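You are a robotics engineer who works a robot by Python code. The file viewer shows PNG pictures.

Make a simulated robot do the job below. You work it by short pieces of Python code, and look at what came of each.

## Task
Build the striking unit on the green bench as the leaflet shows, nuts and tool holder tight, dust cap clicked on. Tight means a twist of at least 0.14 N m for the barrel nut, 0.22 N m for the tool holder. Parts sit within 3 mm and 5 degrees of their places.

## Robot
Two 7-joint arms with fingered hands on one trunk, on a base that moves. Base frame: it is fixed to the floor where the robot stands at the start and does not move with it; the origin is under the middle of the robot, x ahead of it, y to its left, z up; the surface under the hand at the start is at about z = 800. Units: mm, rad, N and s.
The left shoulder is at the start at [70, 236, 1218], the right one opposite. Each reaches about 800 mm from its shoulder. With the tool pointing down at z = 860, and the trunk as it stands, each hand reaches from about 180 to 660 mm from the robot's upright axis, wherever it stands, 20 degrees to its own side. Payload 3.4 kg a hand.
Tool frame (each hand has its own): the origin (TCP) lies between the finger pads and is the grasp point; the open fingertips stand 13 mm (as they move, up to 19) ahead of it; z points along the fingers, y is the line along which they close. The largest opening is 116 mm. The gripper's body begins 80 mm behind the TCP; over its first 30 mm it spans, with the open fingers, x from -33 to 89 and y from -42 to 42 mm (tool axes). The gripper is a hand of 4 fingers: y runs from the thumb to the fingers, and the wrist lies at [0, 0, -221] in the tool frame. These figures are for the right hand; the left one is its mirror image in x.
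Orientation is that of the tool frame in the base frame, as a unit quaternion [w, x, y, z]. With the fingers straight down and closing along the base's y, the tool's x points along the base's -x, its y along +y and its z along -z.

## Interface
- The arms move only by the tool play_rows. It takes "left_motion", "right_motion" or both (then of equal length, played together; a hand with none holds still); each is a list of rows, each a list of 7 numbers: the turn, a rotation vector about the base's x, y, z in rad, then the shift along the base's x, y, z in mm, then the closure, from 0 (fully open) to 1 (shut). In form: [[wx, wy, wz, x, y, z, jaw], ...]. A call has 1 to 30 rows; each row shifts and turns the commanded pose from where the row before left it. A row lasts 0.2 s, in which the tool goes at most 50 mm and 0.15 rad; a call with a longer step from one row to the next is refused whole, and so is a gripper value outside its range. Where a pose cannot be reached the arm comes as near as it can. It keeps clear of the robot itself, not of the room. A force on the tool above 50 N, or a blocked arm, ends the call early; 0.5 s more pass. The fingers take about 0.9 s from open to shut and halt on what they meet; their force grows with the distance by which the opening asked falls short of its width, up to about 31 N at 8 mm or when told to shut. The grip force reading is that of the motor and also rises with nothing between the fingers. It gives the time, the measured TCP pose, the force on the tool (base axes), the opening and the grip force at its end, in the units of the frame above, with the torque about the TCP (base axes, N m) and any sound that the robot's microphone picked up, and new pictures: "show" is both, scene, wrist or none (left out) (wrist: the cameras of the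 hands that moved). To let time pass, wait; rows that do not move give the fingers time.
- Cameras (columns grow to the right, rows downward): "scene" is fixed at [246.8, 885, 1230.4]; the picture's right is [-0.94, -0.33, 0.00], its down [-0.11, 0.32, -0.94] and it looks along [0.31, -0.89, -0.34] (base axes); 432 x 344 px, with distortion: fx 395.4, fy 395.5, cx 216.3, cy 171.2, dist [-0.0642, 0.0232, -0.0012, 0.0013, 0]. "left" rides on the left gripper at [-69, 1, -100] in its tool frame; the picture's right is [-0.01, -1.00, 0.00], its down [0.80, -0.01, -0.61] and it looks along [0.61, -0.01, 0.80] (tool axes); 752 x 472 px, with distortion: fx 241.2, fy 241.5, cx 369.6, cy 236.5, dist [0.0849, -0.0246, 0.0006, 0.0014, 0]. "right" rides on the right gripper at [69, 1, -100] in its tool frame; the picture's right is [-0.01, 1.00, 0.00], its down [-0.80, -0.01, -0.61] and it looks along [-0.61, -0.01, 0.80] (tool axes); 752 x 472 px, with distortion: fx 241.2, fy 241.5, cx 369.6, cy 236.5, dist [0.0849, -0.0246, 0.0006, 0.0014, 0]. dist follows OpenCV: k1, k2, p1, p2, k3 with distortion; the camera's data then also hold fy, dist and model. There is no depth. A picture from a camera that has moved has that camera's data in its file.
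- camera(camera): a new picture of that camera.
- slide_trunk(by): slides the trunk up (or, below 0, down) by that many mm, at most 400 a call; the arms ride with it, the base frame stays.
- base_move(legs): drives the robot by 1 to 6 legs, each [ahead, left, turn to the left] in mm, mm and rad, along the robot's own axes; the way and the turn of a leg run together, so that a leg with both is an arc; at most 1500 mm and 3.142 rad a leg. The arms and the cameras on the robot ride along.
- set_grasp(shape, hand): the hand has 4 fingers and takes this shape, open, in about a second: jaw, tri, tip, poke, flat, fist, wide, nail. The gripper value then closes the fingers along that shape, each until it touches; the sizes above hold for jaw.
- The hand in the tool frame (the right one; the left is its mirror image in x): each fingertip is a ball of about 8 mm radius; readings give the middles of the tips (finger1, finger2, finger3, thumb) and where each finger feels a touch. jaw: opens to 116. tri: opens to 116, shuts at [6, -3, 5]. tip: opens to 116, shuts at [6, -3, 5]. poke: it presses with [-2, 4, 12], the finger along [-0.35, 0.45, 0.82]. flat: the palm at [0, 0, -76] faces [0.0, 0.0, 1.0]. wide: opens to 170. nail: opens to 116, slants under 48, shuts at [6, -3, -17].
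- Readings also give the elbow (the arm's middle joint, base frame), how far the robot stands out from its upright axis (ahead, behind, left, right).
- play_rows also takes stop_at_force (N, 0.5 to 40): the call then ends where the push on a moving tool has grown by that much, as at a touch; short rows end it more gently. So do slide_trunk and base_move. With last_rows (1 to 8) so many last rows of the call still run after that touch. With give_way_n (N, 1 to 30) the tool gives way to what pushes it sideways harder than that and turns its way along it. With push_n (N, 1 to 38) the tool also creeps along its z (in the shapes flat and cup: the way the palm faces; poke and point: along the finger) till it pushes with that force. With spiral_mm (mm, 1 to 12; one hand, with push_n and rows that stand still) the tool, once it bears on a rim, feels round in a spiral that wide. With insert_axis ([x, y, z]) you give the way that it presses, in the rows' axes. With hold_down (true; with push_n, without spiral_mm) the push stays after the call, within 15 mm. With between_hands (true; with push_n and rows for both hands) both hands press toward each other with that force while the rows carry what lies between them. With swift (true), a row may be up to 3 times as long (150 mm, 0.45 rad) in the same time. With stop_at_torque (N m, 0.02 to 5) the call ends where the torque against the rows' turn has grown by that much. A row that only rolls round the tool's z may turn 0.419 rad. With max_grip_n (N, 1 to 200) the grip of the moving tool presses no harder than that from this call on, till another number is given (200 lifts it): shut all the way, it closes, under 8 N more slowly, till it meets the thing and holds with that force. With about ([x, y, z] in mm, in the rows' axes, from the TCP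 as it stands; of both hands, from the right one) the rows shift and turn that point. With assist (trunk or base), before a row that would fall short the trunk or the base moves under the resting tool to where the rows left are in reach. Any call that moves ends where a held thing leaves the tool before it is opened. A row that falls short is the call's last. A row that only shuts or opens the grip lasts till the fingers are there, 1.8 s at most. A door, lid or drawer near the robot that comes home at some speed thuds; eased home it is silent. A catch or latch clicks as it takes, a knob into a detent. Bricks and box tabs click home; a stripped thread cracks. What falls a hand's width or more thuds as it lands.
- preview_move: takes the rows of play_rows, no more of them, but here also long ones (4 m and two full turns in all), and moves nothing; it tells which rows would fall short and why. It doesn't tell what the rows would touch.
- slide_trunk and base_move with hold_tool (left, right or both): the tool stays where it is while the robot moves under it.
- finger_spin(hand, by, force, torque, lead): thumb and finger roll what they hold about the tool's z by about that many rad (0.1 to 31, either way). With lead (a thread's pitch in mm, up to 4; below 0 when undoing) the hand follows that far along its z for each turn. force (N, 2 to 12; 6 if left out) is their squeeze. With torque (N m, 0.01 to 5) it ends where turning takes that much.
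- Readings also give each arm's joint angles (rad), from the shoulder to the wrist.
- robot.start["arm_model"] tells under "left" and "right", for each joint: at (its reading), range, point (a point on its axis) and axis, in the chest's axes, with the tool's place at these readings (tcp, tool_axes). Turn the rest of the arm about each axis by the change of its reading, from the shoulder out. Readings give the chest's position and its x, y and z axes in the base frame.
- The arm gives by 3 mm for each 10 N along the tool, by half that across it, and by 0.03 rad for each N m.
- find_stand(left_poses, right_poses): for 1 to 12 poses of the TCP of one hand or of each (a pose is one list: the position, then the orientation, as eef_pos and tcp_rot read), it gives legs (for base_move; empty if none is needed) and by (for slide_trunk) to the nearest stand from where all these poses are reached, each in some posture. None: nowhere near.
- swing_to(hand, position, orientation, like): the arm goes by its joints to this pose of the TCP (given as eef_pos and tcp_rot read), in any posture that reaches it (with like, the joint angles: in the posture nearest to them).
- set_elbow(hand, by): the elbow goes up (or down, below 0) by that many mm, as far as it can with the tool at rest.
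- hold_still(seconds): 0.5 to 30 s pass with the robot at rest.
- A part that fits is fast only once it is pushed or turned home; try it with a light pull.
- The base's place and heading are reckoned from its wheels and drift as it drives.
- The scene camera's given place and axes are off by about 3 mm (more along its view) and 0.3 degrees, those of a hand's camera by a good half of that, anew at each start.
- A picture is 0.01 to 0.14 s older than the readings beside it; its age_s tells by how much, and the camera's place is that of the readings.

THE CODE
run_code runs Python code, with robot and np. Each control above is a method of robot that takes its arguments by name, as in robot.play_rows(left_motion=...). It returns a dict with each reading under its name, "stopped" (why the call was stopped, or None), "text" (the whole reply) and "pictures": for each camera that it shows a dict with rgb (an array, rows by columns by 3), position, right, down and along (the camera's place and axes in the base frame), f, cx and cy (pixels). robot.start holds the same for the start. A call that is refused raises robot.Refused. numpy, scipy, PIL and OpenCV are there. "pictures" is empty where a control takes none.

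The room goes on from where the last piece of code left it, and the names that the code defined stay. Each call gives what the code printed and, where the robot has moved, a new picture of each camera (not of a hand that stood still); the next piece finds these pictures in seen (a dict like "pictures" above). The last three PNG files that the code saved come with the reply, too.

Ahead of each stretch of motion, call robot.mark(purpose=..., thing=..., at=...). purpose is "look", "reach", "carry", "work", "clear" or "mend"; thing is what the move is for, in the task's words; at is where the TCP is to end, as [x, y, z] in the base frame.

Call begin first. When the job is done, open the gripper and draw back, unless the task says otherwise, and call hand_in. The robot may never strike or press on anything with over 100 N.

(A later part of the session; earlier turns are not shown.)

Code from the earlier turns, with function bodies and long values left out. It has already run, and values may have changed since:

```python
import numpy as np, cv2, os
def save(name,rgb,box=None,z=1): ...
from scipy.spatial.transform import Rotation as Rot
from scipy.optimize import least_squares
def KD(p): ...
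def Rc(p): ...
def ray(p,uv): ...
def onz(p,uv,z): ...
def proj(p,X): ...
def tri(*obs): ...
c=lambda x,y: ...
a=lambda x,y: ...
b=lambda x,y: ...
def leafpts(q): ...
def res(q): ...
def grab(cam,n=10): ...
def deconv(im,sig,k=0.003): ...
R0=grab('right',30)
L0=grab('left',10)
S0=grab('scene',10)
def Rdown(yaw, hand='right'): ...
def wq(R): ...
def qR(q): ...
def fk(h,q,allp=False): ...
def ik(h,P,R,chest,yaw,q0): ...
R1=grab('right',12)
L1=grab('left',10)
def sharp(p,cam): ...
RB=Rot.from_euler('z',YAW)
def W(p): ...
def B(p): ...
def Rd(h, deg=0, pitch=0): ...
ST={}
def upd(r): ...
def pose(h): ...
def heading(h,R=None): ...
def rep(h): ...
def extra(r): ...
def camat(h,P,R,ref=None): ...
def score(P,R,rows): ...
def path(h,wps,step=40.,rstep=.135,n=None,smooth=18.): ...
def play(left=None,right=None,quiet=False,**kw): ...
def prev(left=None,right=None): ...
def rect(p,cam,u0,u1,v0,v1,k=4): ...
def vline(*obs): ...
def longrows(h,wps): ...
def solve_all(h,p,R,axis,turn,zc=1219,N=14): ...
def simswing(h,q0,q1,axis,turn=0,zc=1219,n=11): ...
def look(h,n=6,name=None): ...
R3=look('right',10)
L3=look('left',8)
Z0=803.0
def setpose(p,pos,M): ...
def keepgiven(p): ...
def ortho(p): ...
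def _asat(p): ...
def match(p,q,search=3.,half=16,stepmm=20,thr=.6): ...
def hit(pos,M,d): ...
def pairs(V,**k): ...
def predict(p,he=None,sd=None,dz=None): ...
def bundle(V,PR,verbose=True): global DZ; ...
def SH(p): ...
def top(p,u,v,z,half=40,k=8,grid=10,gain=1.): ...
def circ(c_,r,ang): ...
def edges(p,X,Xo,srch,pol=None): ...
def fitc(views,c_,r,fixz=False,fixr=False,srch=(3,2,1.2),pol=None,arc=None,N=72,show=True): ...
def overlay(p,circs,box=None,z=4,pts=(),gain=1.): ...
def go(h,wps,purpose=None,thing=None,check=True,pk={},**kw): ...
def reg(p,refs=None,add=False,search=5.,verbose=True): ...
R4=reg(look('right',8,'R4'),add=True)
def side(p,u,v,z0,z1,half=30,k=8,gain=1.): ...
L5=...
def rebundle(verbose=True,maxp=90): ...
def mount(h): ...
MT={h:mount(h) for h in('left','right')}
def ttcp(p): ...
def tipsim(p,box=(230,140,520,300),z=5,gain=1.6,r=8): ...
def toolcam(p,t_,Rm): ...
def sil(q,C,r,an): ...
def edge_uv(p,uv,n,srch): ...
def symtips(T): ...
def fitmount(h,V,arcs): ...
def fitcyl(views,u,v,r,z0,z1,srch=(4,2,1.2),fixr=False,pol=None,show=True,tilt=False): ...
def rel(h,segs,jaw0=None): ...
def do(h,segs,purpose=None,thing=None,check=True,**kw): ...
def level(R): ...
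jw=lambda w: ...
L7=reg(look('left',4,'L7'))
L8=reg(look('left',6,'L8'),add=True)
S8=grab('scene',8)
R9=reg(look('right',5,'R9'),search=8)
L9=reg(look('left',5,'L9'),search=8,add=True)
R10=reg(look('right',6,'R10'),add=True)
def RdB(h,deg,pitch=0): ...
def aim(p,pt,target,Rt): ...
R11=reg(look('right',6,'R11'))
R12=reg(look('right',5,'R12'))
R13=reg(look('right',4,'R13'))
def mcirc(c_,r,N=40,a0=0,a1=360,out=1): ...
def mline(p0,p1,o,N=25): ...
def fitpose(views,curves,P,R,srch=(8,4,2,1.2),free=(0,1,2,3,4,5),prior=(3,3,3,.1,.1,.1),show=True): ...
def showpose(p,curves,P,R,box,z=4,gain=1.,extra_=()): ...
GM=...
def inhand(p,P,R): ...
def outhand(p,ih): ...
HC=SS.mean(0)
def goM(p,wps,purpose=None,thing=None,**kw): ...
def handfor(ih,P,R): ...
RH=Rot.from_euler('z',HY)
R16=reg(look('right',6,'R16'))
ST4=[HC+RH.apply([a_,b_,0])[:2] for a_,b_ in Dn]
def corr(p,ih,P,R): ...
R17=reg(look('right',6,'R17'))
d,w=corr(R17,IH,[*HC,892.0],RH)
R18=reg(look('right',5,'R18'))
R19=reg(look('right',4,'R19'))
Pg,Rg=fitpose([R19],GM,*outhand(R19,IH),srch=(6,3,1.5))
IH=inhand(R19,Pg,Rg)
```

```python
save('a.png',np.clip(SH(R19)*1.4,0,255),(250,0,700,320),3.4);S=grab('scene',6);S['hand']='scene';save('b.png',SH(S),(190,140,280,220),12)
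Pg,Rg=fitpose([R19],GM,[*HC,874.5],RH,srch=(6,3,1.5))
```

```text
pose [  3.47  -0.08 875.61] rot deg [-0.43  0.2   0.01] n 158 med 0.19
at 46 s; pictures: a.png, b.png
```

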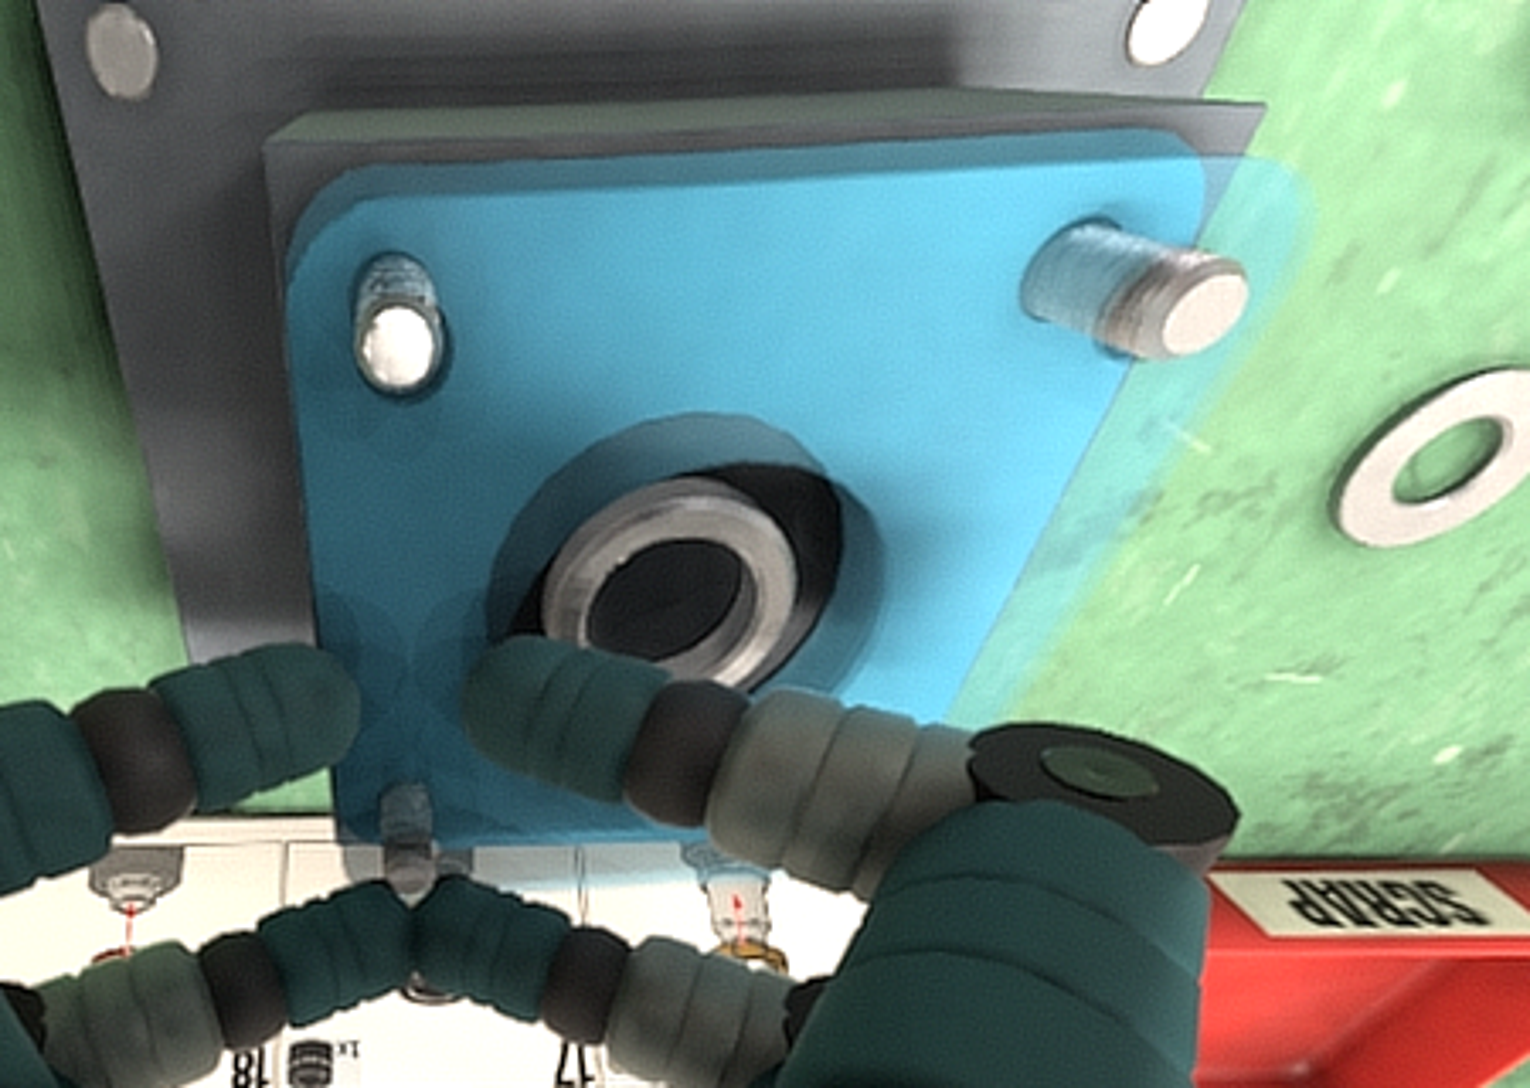

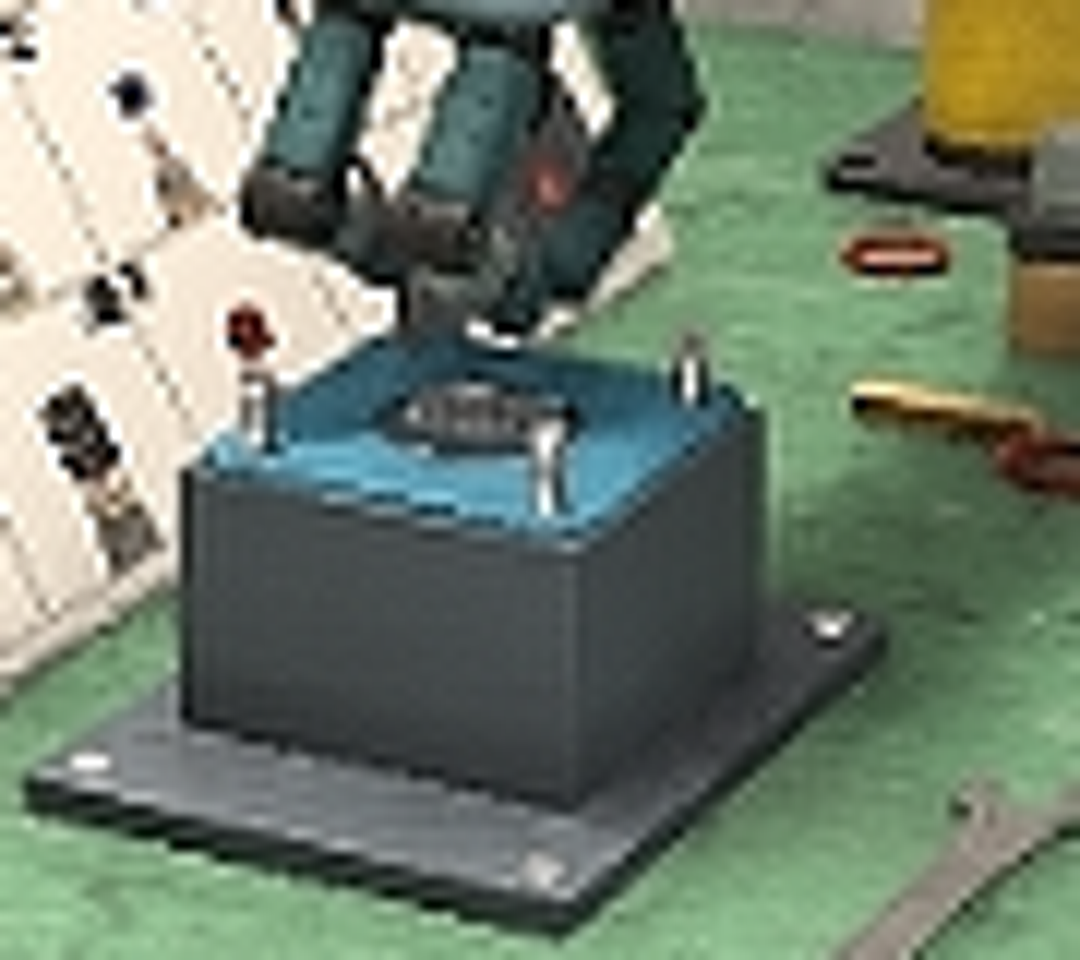

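```python
_grab=grab
def grab(cam,n=6):
    robot.camera(camera=cam)
    return _grab(cam,n)
rd=[2,-2,-1];nrd=[-2,2,1]
save('a.png',np.vstack([np.hstack([top(R4,-58,-213,804.5,30,8),top(R3,-58,-213,804.5,30,8),top(R16,-40,-213,804.5,30,8)]),np.hstack([top(R4,42,-352,804.5,30,8),top(R3,42,-352,804.5,30,8),top(R9,42,-352,804.5,30,8)])]))
o1=fitc([R4,R3,R9],[-56,-214,804.5],15,fixz=True,pol=nrd,srch=(5,2,1));o1i=fitc([R4,R3,R9],o1[:3],12,fixz=True,pol=rd)
o2=fitc([R4,R3,R9],[42,-353,804.5],14,fixz=True,pol=nrd,srch=(5,2,1));o2i=fitc([R4,R3,R9],o2[:3],11,fixz=True,pol=rd)
sk=fitcyl([R10,R11,R12],275,-455,15,812,835)
save('b.png',np.hstack([side(p,sk[0],sk[1],790,890,30,8,1.8) for p in (R10,R11,R12)]))
```

```text
c [ -53.95 -212.72  804.5 ] dia 31.96 n 208 med 0.30
c [ -53.96 -212.88  804.5 ] dia 23.88 n 216 med 0.20
c [  47.48 -353.31  804.5 ] dia 31.58 n 216 med 0.10
c [  47.34 -353.39  804.5 ] dia 24.33 n 216 med 0.10
axis [ 271.11 -454.9 ] dia 29.99 tilt deg [0. 0.] n 83 med 0.18
at 46 s; pictures: a.png, b.png
```

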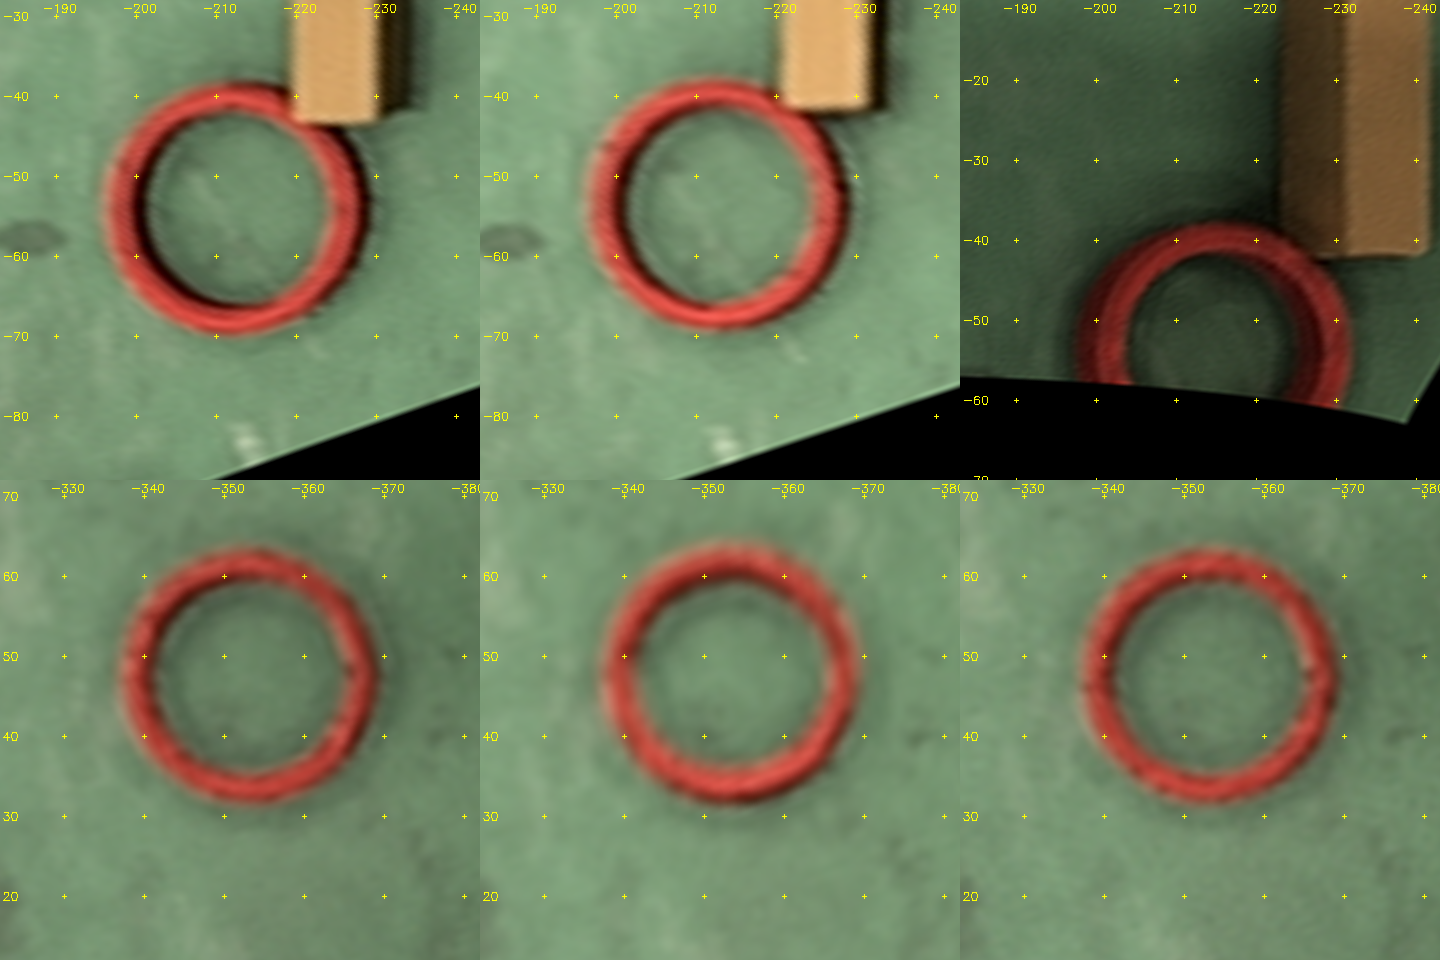

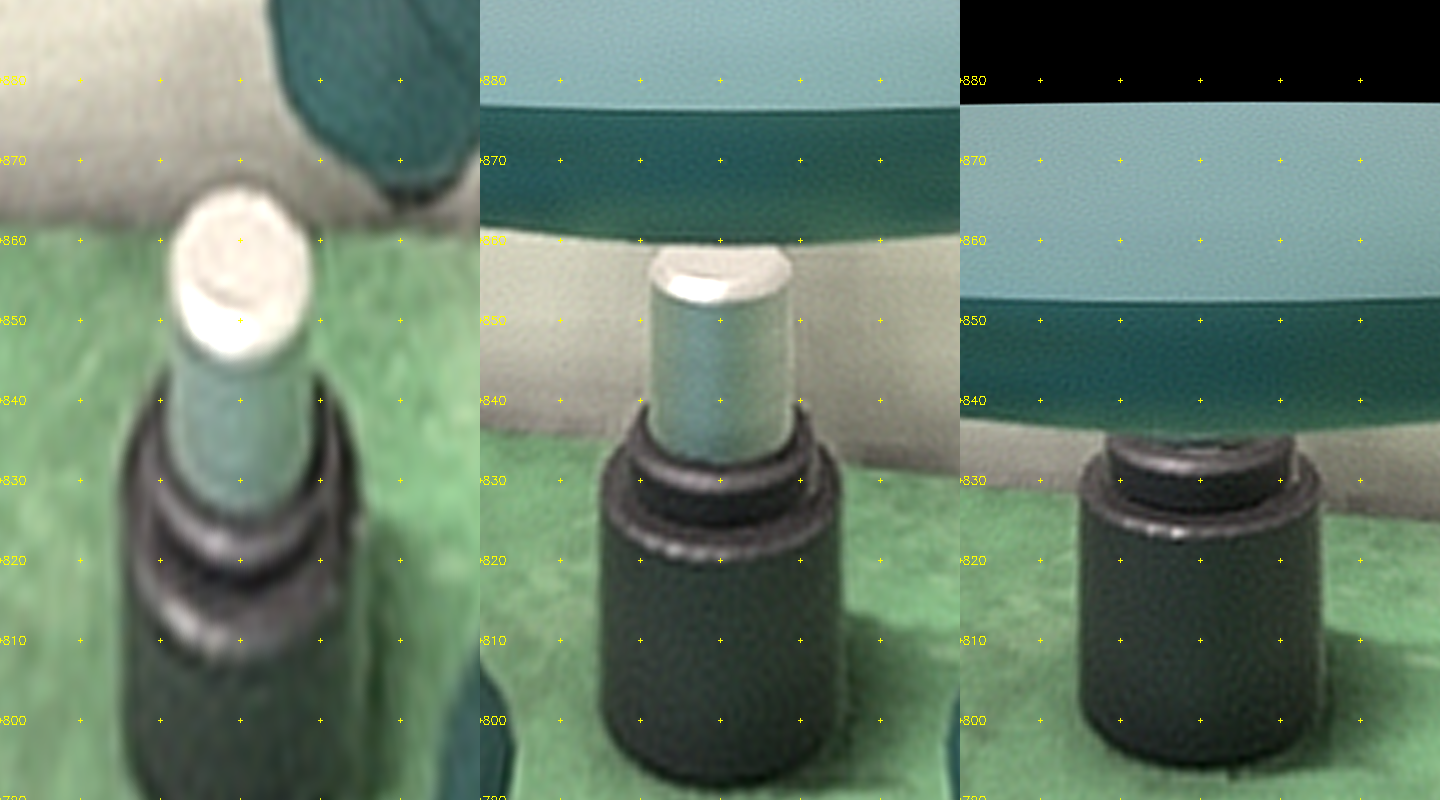

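```python
def onx(p,uv,x):
    q=toolcam(p,*MT[p['hand']]);d=ray(q,uv);return q['position']+d*((x-q['position'][0])/d[0])
f4=lambda x,y:(200+x/4,60+y/4)
print('w35 DIP',onx(R12,f4(243,668),19),onx(R12,f4(1125,660),19),'PIP cap',onx(R12,(615,243),29),'outer',onx(R12,(665,258),29),onx(R12,(97,272),19))
print('w8 DIP',onx(R13,f4(358,657),19),'PIP cap',onx(R13,(578,228),29),'outer',onx(R13,(620,240),29),onx(R13,(140,258),19))
print('jaw w51 DIP',onx(L5,(230+215/5,140+305/5),-19),'PIP',onx(L5,(187,225),-29),onx(L5,(152,238),-29))
print('jaw w3 DIP',onx(L7,(230+497/5,140+300/5),-19),'PIP',onx(L7,(251,214),-29),onx(L7,(220,222),-29))
br=fitcyl([R3,R4,R1,R9],60,-462,25,830,865,srch=(6,3,1.5))
an_=fitcyl([R3,R4,R1,L1,L3],-12,-305,12,806,825,srch=(6,3,1.5))
tb=fitcyl([R0,R1,L1,L3,L0],-108,-440,19,812,860,srch=(6,3,1.5))
save('a.png',np.hstack([side(S0,br[0],br[1],790,920,40,6),side(R3,br[0],br[1],790,920,40,6),side(R1,br[0],br[1],790,920,40,6)]))
save('b.png',np.hstack([side(S0,an_[0],an_[1],790,890,25,7),side(L1,an_[0],an_[1],790,890,25,7),side(S0,tb[0],tb[1],790,890,25,7),side(L1,tb[0],tb[1],790,890,25,7)]))
```

```text
w35 DIP [ 19.   -38.82 -30.65] [ 19.    39.11 -30.43] PIP cap [ 29.    59.72 -52.97] outer [ 29.    66.16 -58.37] [ 19.   -75.04 -51.69]
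w8 DIP [ 19.   -29.21 -29.01] PIP cap [ 29.    55.45 -46.6 ] outer [ 29.    61.76 -51.81] [ 19.   -67.82 -46.19]
jaw w51 DIP [-19.    39.36 -12.1 ] PIP [-29.    50.41 -43.73] [-29.    55.47 -49.58]
jaw w3 DIP [-19.    16.56 -10.62] PIP [-29.    35.65 -37.7 ] [-29.   42.5 -42.1]
axis [  53.38 -455.33] dia 51.44 tilt deg [0. 0.] n 90 med 0.51
axis [ -16.04 -302.7 ] dia 23.06 tilt deg [0. 0.] n 114 med 0.52
axis [-112.37 -446.04] dia 37.44 tilt deg [0. 0.] n 143 med 0.20
at 46 s; pictures: a.png, b.png
```

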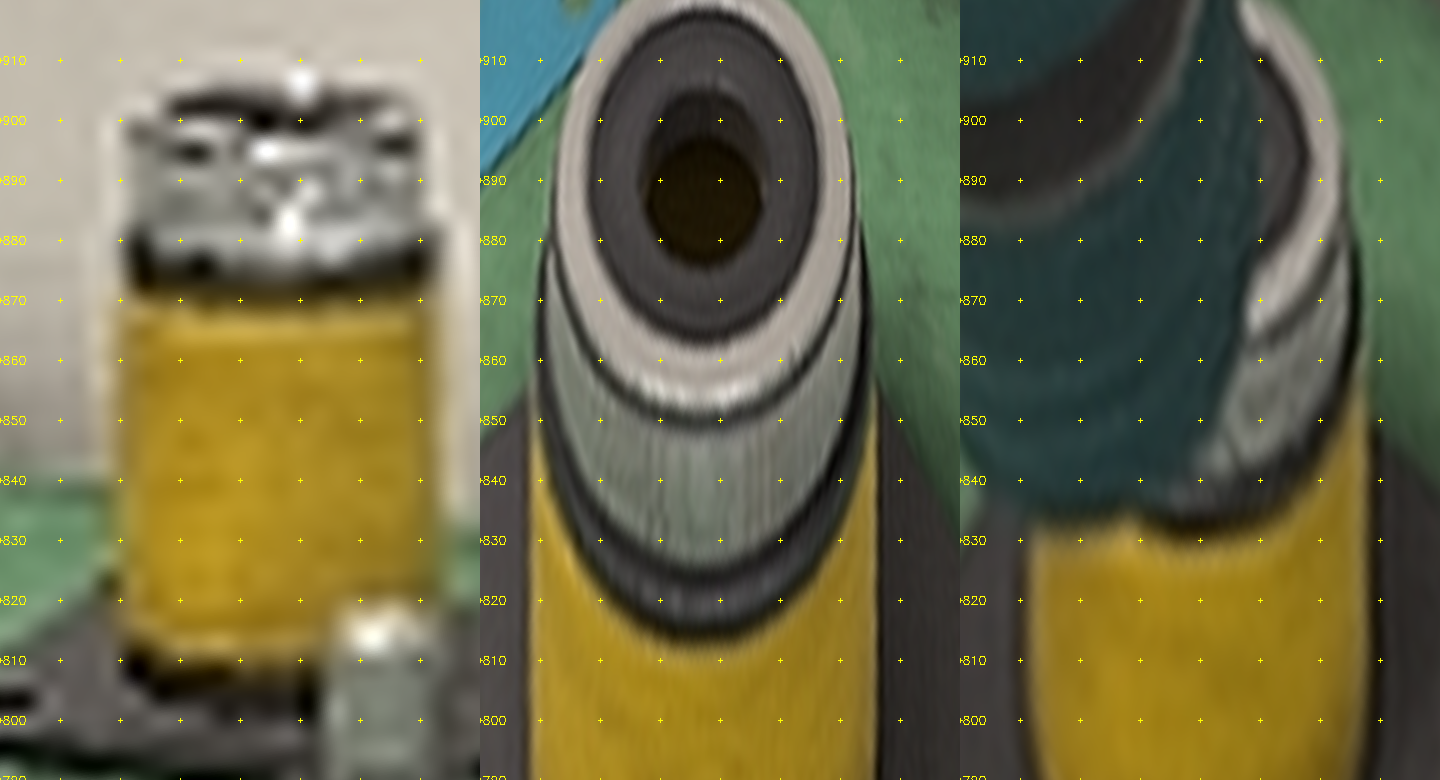

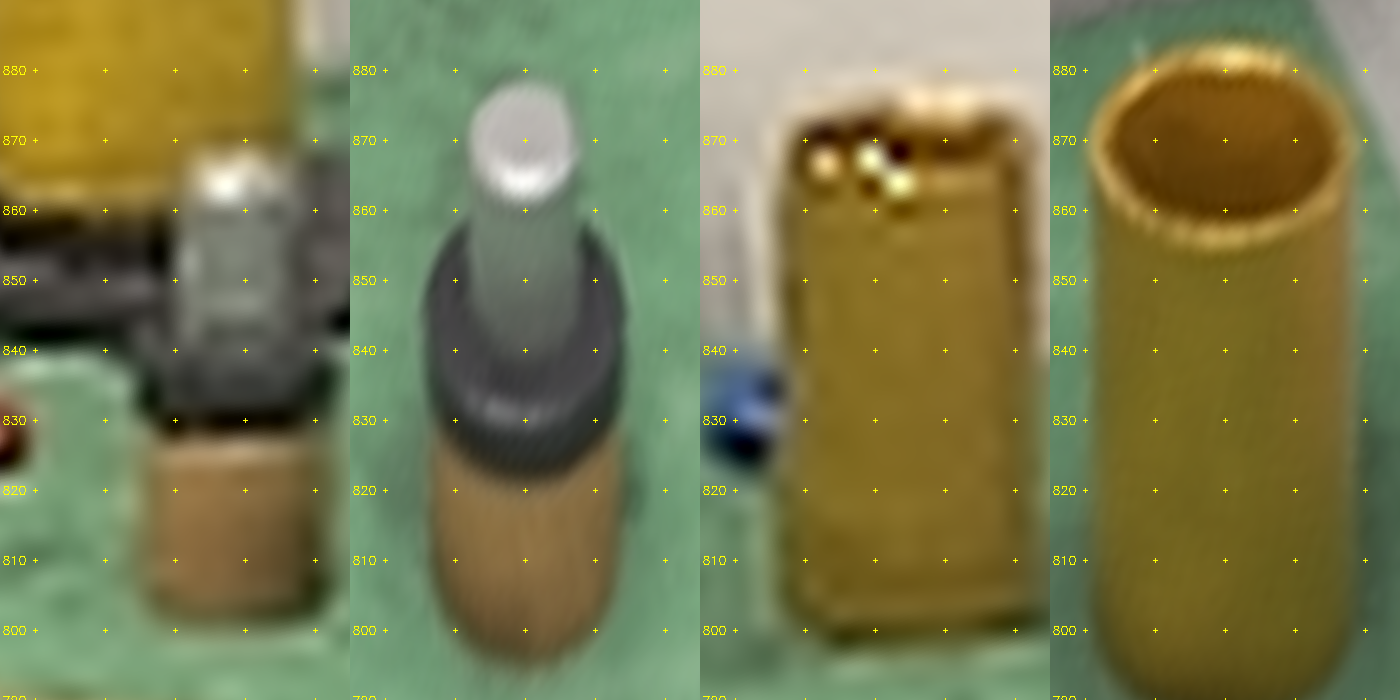

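```python
SC=grab('scene',12);SC['hand']='scene';SC['name']='SC';SC['sid']=-1;keepgiven(SC);keepgiven(S0)
def regscene(p):
    pr=(p['gpos'],p['gM']);setpose(p,*pr)
    for sr in (10,4,3):
        ortho(p);Ms=[(q,match(p,q,search=sr,stepmm=15,half=25,thr=.4)) for q in (L1,L3,R1,L8,L9,R3)];Ms=[(np.c_[hit(q['position'],Rc(q),m[1]),np.full(len(m[0]),Z0)],m[0]) for q,m in Ms if m is not None]
        T=np.concatenate([m[0] for m in Ms]);D=np.concatenate([m[1] for m in Ms])
        def f(x):
            c_=(T-pr[0]-x[:3])@(Rot.from_rotvec(x[3:]/1000).as_matrix()@pr[1]);return np.r_[((c_[:,:2]/c_[:,2:]-D[:,:2]/D[:,2:])*395/.3).ravel(),x[:3]/4,x[3:]/6]
        rr=least_squares(f,np.zeros(6),loss='cauchy');x=rr.x;setpose(p,pr[0]+x[:3],Rot.from_rotvec(x[3:]/1000).as_matrix()@pr[1]);print(len(T),x,np.median(np.abs(rr.fun))*.3)
regscene(S0);SPOSE=(np.array(S0['position']),Rc(S0))
def scene(n=6):
    p=grab('scene',n);p['hand']='scene';setpose(p,*SPOSE);return p
setpose(SC,*SPOSE);setpose(S8,*SPOSE)
save('a.png',overlay(S0,[[*HC,879.5,16],[-74.7,290.7,884,12],[-74.7,290.7,803,16],[-54,-212.8,804.7,14],[47.4,-353.3,804.7,14],[-112.4,-446,870,18.7]]+[[*q,893,4] for q in ST4],(170,130,335,275),8))
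L20=reg(look('left',6,'L20'));P,R=ttcp(L20);print(P)
save('b.png',np.hstack([side(SC,P[0],P[1],880,990,25,8),side(S8,*ttcp(L8)[0][:2],880,990,25,8)]))
save('c.png',np.clip(SH(L20)*1.3,0,255),(320,150,420,270),9)
```

```text
798 [-0.09  1.7   2.27  1.41 -1.79  3.56] 0.07008165454146652
869 [ 0.12  1.75  1.94  1.09 -1.85  3.42] 0.07424162727670192
883 [ 0.13  1.75  1.94  1.09 -1.84  3.4 ] 0.07543195837306046
box (170, 130, 335, 275) z 8
L20 reg n 1358 corr [ 1.46 -0.6   0.2 ] [-0.02  1.6  -1.67] med 0.3
[ 38.29 291.97 962.82]
at 46 s; pictures: a.png, b.png, c.png
```

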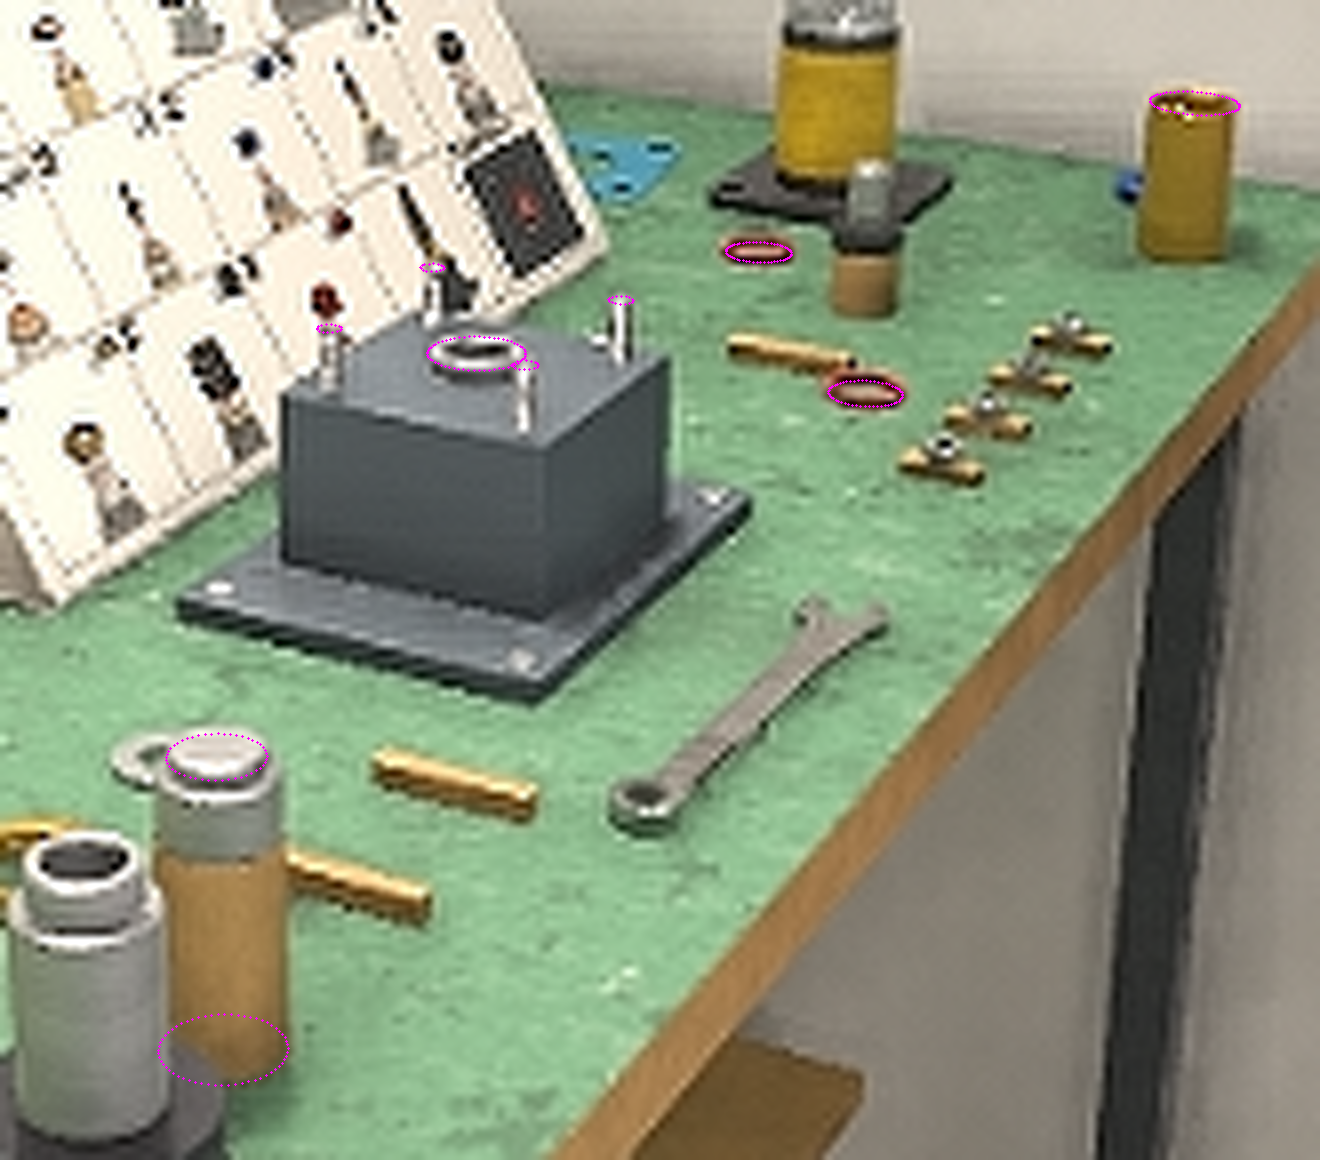

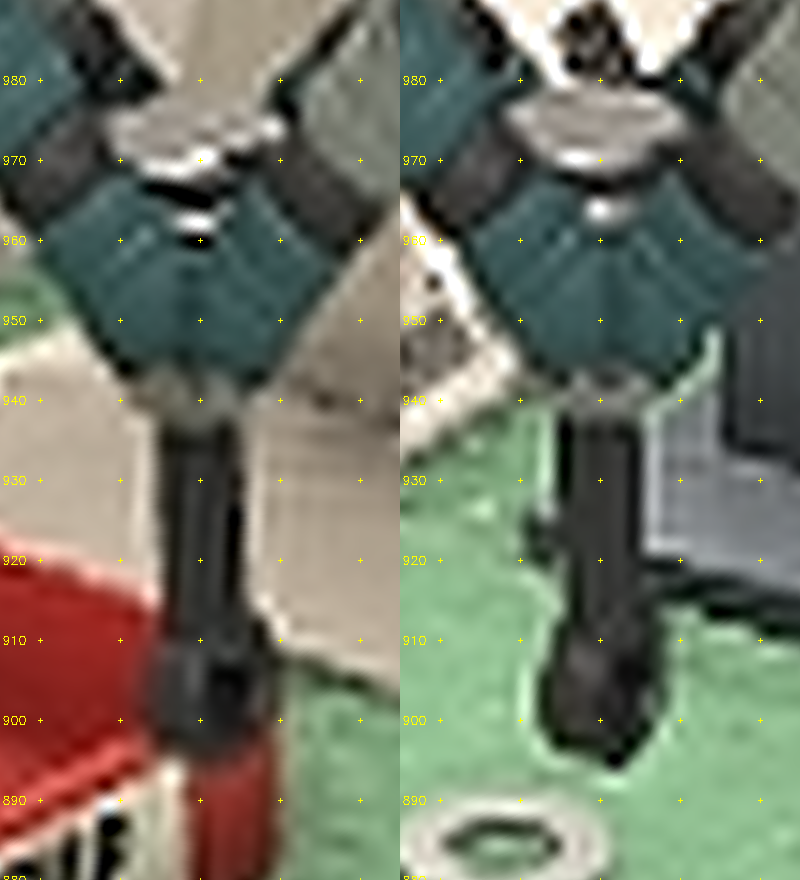

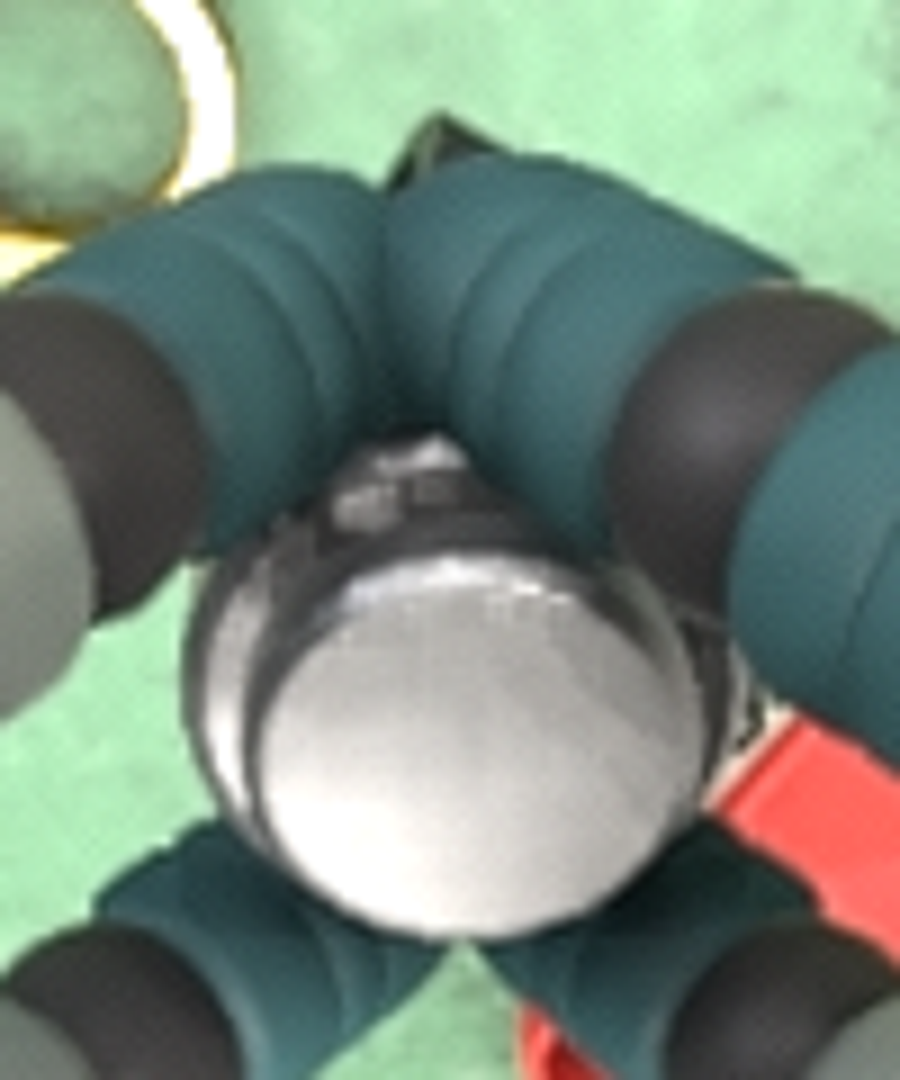

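```python
def wpM(p,wps):
    h=p['hand'];P,R=ttcp(p);Pr,Rr=pose(h);off=B(Pr)-P;dR=(RB*R).inv()*Rr
    return [(W(np.array(w[0])+off),None if w[1] is None else RB*w[1]*dR)+tuple(w[2:]) for w in wps]
def go2(pl,wl,pr,wr,purpose,thing,lead='left',pk={},**kw):
    a_,b_=wpM(pl,wl),wpM(pr,wr);n=max(len(path('left',a_,**pk)),len(path('right',b_,**pk)))
    rl,rr=path('left',a_,n=n,**pk),path('right',b_,n=n,**pk)
    t=robot.preview_move(left_motion=rl,right_motion=rr)['text']
    if 'every row' not in t: print('NOT PLAYED',t);return None
    robot.mark(purpose=purpose,thing=thing,at=(a_ if lead=='left' else b_)[-1][0].tolist());return play(left=rl,right=rr,**kw)
R20=reg(look('right',3,'R20'))
NP=np.array([19,0,-9.]);RO=RdB('right',27,4);O2=np.array([47.4,-353.35,803]);Ph=O2+[0,0,50]-RO.apply(NP);Pr=ttcp(R20)[0];print(Pr,Ph)
RL=RdB('left',-60)
r=go2(L20,[([35,230,975],None),([8,40,975],RL),([*HC,957],RL)],R20,[(Pr+[0,-4,28],None,jw(10)),([55,-280,905],RO,jw(29)),(Ph+[0,0,35],RO),(Ph,RO)],'carry','piston',pk=dict(step=36))
if r:
    L21=reg(look('left',5,'L21'),add=True);R21=reg(look('right',6,'R21'),add=True);S=scene();P,R=ttcp(L21);print(P)
    save('a.png',np.hstack([side(S,*HC,860,980,30,8),side(R21,*HC,860,980,30,8,1.3),side(L21,*HC,860,980,30,8,1.3)]))
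```

```text
R20 reg n 673 corr [0.46 0.66 0.15] [-1.25 -0.6  -0.34] med 0.6
[ 25.07 -33.75 881.36] [  64.85 -344.46  845.35]
left B [  2.37  -3.37 953.5 ] head -59.9 z [0.005, 0.002, -1.0] w 0.5 g 10.2 F [ 0.44 -0.23 -1.2 ] T [0.03, 0.005, 0.0] 
   q [1.55, 0.215, -1.695, 2.068, -1.658, 1.47, 2.384] elbow [  56.16  294.1  1211.  ] t 49.4 stop: None
right B [  62.31 -344.07  839.4 ] head 27.0 z [0.058, 0.029, -0.998] w 28.4 g 0.1 F [0.2  0.03 0.3 ] T [-0.007, -0.021, -0.01] 
   q [0.473, 1.56, -1.004, 2.098, -1.88, 1.056, 1.709] elbow [-190.37 -478.04 1202.1 ] t 49.4 stop: None
  > left_touch: [[-16.3, 4.4, 3.9], [14.0, 4.3, 2.4], [13.8, -6.0, 2.8], -]
  > left joints allow a turn about the tool's z of: [5.236, -0.698]
  > right joints allow a turn about the tool's z of: [1.222, -4.712]
L21 reg n 540 corr [ 1.96  0.63 -0.05] [ 0.2  -0.58  1.55] med 0.42
R21 reg n 300 corr [ 1.32 -1.46 -0.02] [ 0.32 -0.68 -0.63] med 0.39
[  4.55  -1.41 955.62]
at 49 s; pictures: scene, right, left, a.png
```

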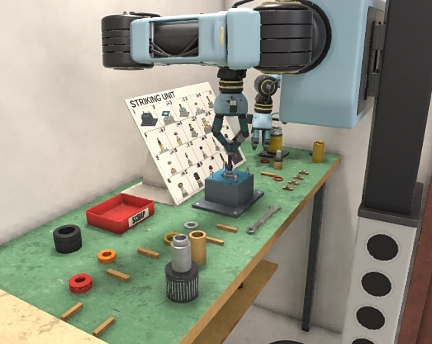

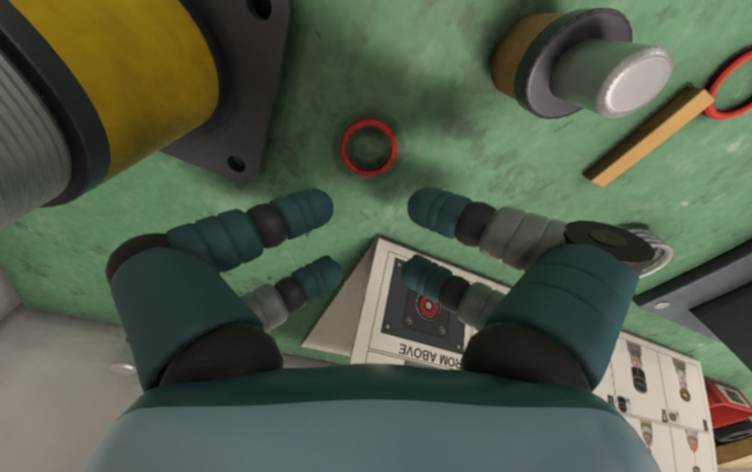

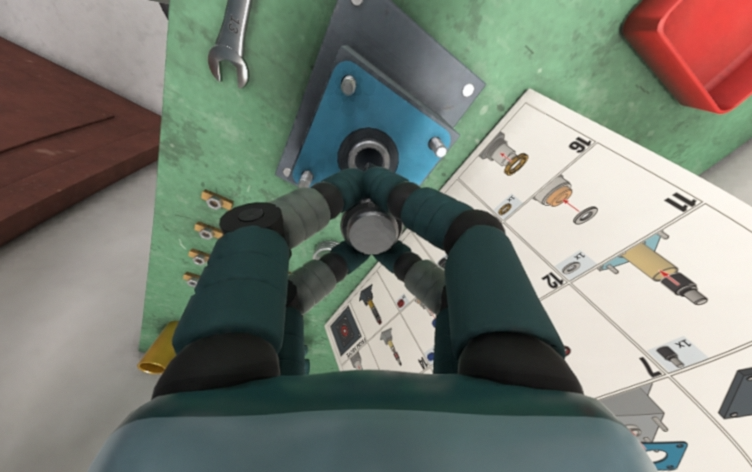

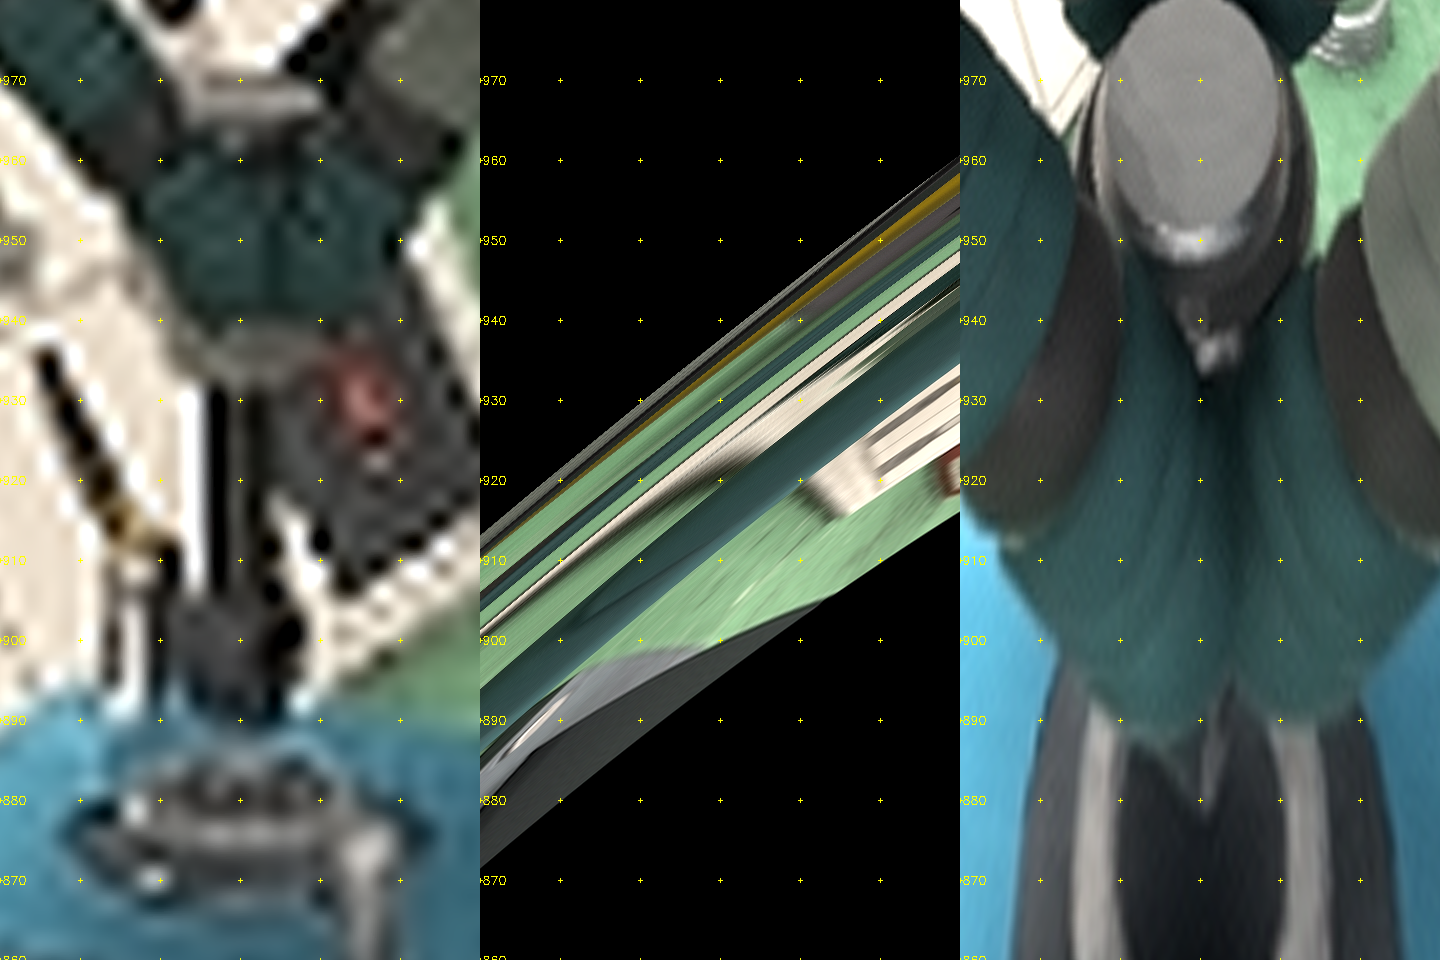

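```python
P,R=ttcp(L21);d=np.r_[HC,0]-P*[1,1,0];print(d)
r=do('left',[([d[0],d[1],-5],None,None,2),([0,0,-50],None,None,5)],'carry','piston',stop_at_force=4)
L22=reg(look('left',4,'L22'));P,R=ttcp(L22);print(P);S=scene()
save('a.png',np.hstack([side(S,*HC,860,940,30,8),side(L22,*HC,860,940,30,8,1.3)]))
```

```text
[-0.59  2.15  0.  ]
left B [  1.88   0.3  899.8 ] head -60.0 z [0.005, 0.002, -1.0] w 0.5 g 9.8 F [ 0.21 -1.28  0.2 ] T [0.0, 0.0, 0.03] 
   q [1.466, 0.209, -1.81, 2.035, -1.789, 1.389, 2.384] elbow [  55.02  296.15 1184.4 ] t 52.3 stop: None
  > left_touch: [[-16.1, 3.9, 3.3], [13.7, 4.0, 1.5], [13.7, -5.7, 3.7], -]
  > left joints allow a turn about the tool's z of: [5.411, -0.698]
L22 reg n 625 corr [2.53 0.29 0.33] [-0.88  0.94  0.6 ] med 0.35
[  3.24   2.06 902.01]
at 52 s; pictures: scene, left, a.png
```

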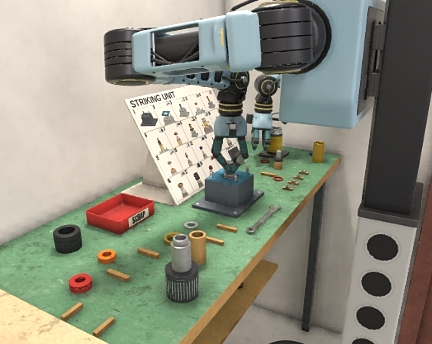

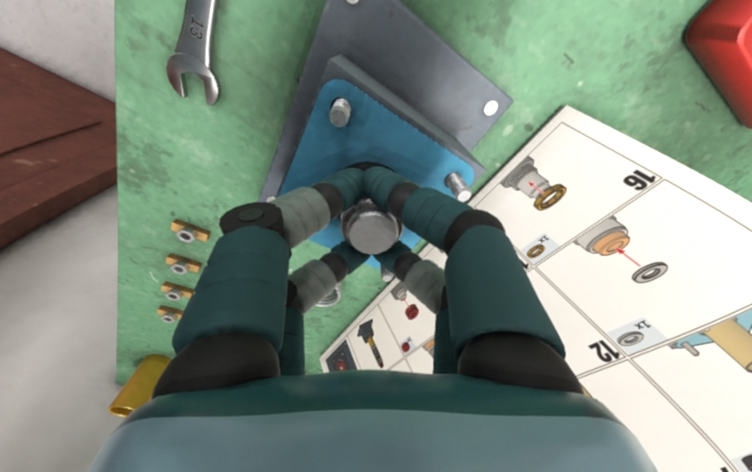

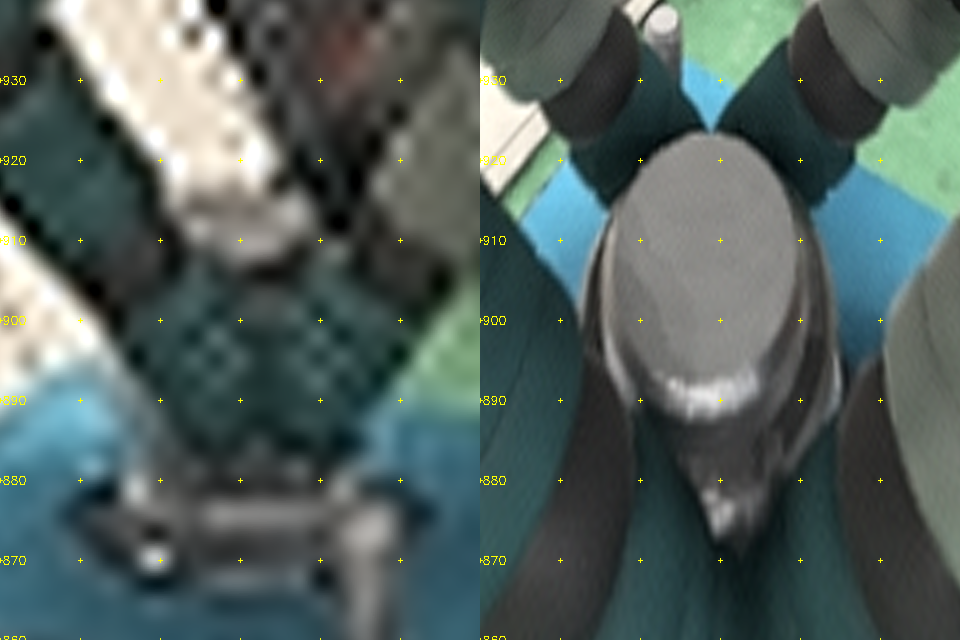

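```python
r=do('left',[([-.2,-1.3,-2],None,None,1),([0,0,-14],None,None,5)],'carry','piston',stop_at_force=4)
L23=reg(look('left',4,'L23'));P,R=ttcp(L23);print(P);S=scene()
save('a.png',np.hstack([side(S,*HC,860,940,30,8),side(L23,*HC,860,940,30,8,1.3)]))
```

```text
left B [  1.31  -0.6  890.9 ] head -59.9 z [0.004, 0.005, -1.0] w 0.6 g 9.5 F [-0.76 -0.32 -0.7 ] T [0.026, 0.025, -0.01] 
   q [1.45, 0.199, -1.824, 2.016, -1.805, 1.379, 2.381] elbow [  53.65  294.   1183.4 ] t 54.0 stop: stopped in row 6 (left hand): the force on the tool changed by as much as was asked; the commanded pose now lies on the row's line, as far along as the tool got
  > left_touch: [[-15.5, 4.6, 4.3], [13.9, 4.1, 1.0], [14.2, -6.0, 3.3], -]
  > left joints allow a turn about the tool's z of: [5.411, -0.698]
  > stopped in row 6 (left hand): the force on the tool changed by as much as was asked; the commanded pose now lies on the row's line, as far along as the tool got
L23 reg n 619 corr [ 2.34 -0.54 -0.04] [0.61 2.09 0.91] med 0.36
[  3.66   0.38 893.33]
at 54 s; pictures: scene, left, a.png
```

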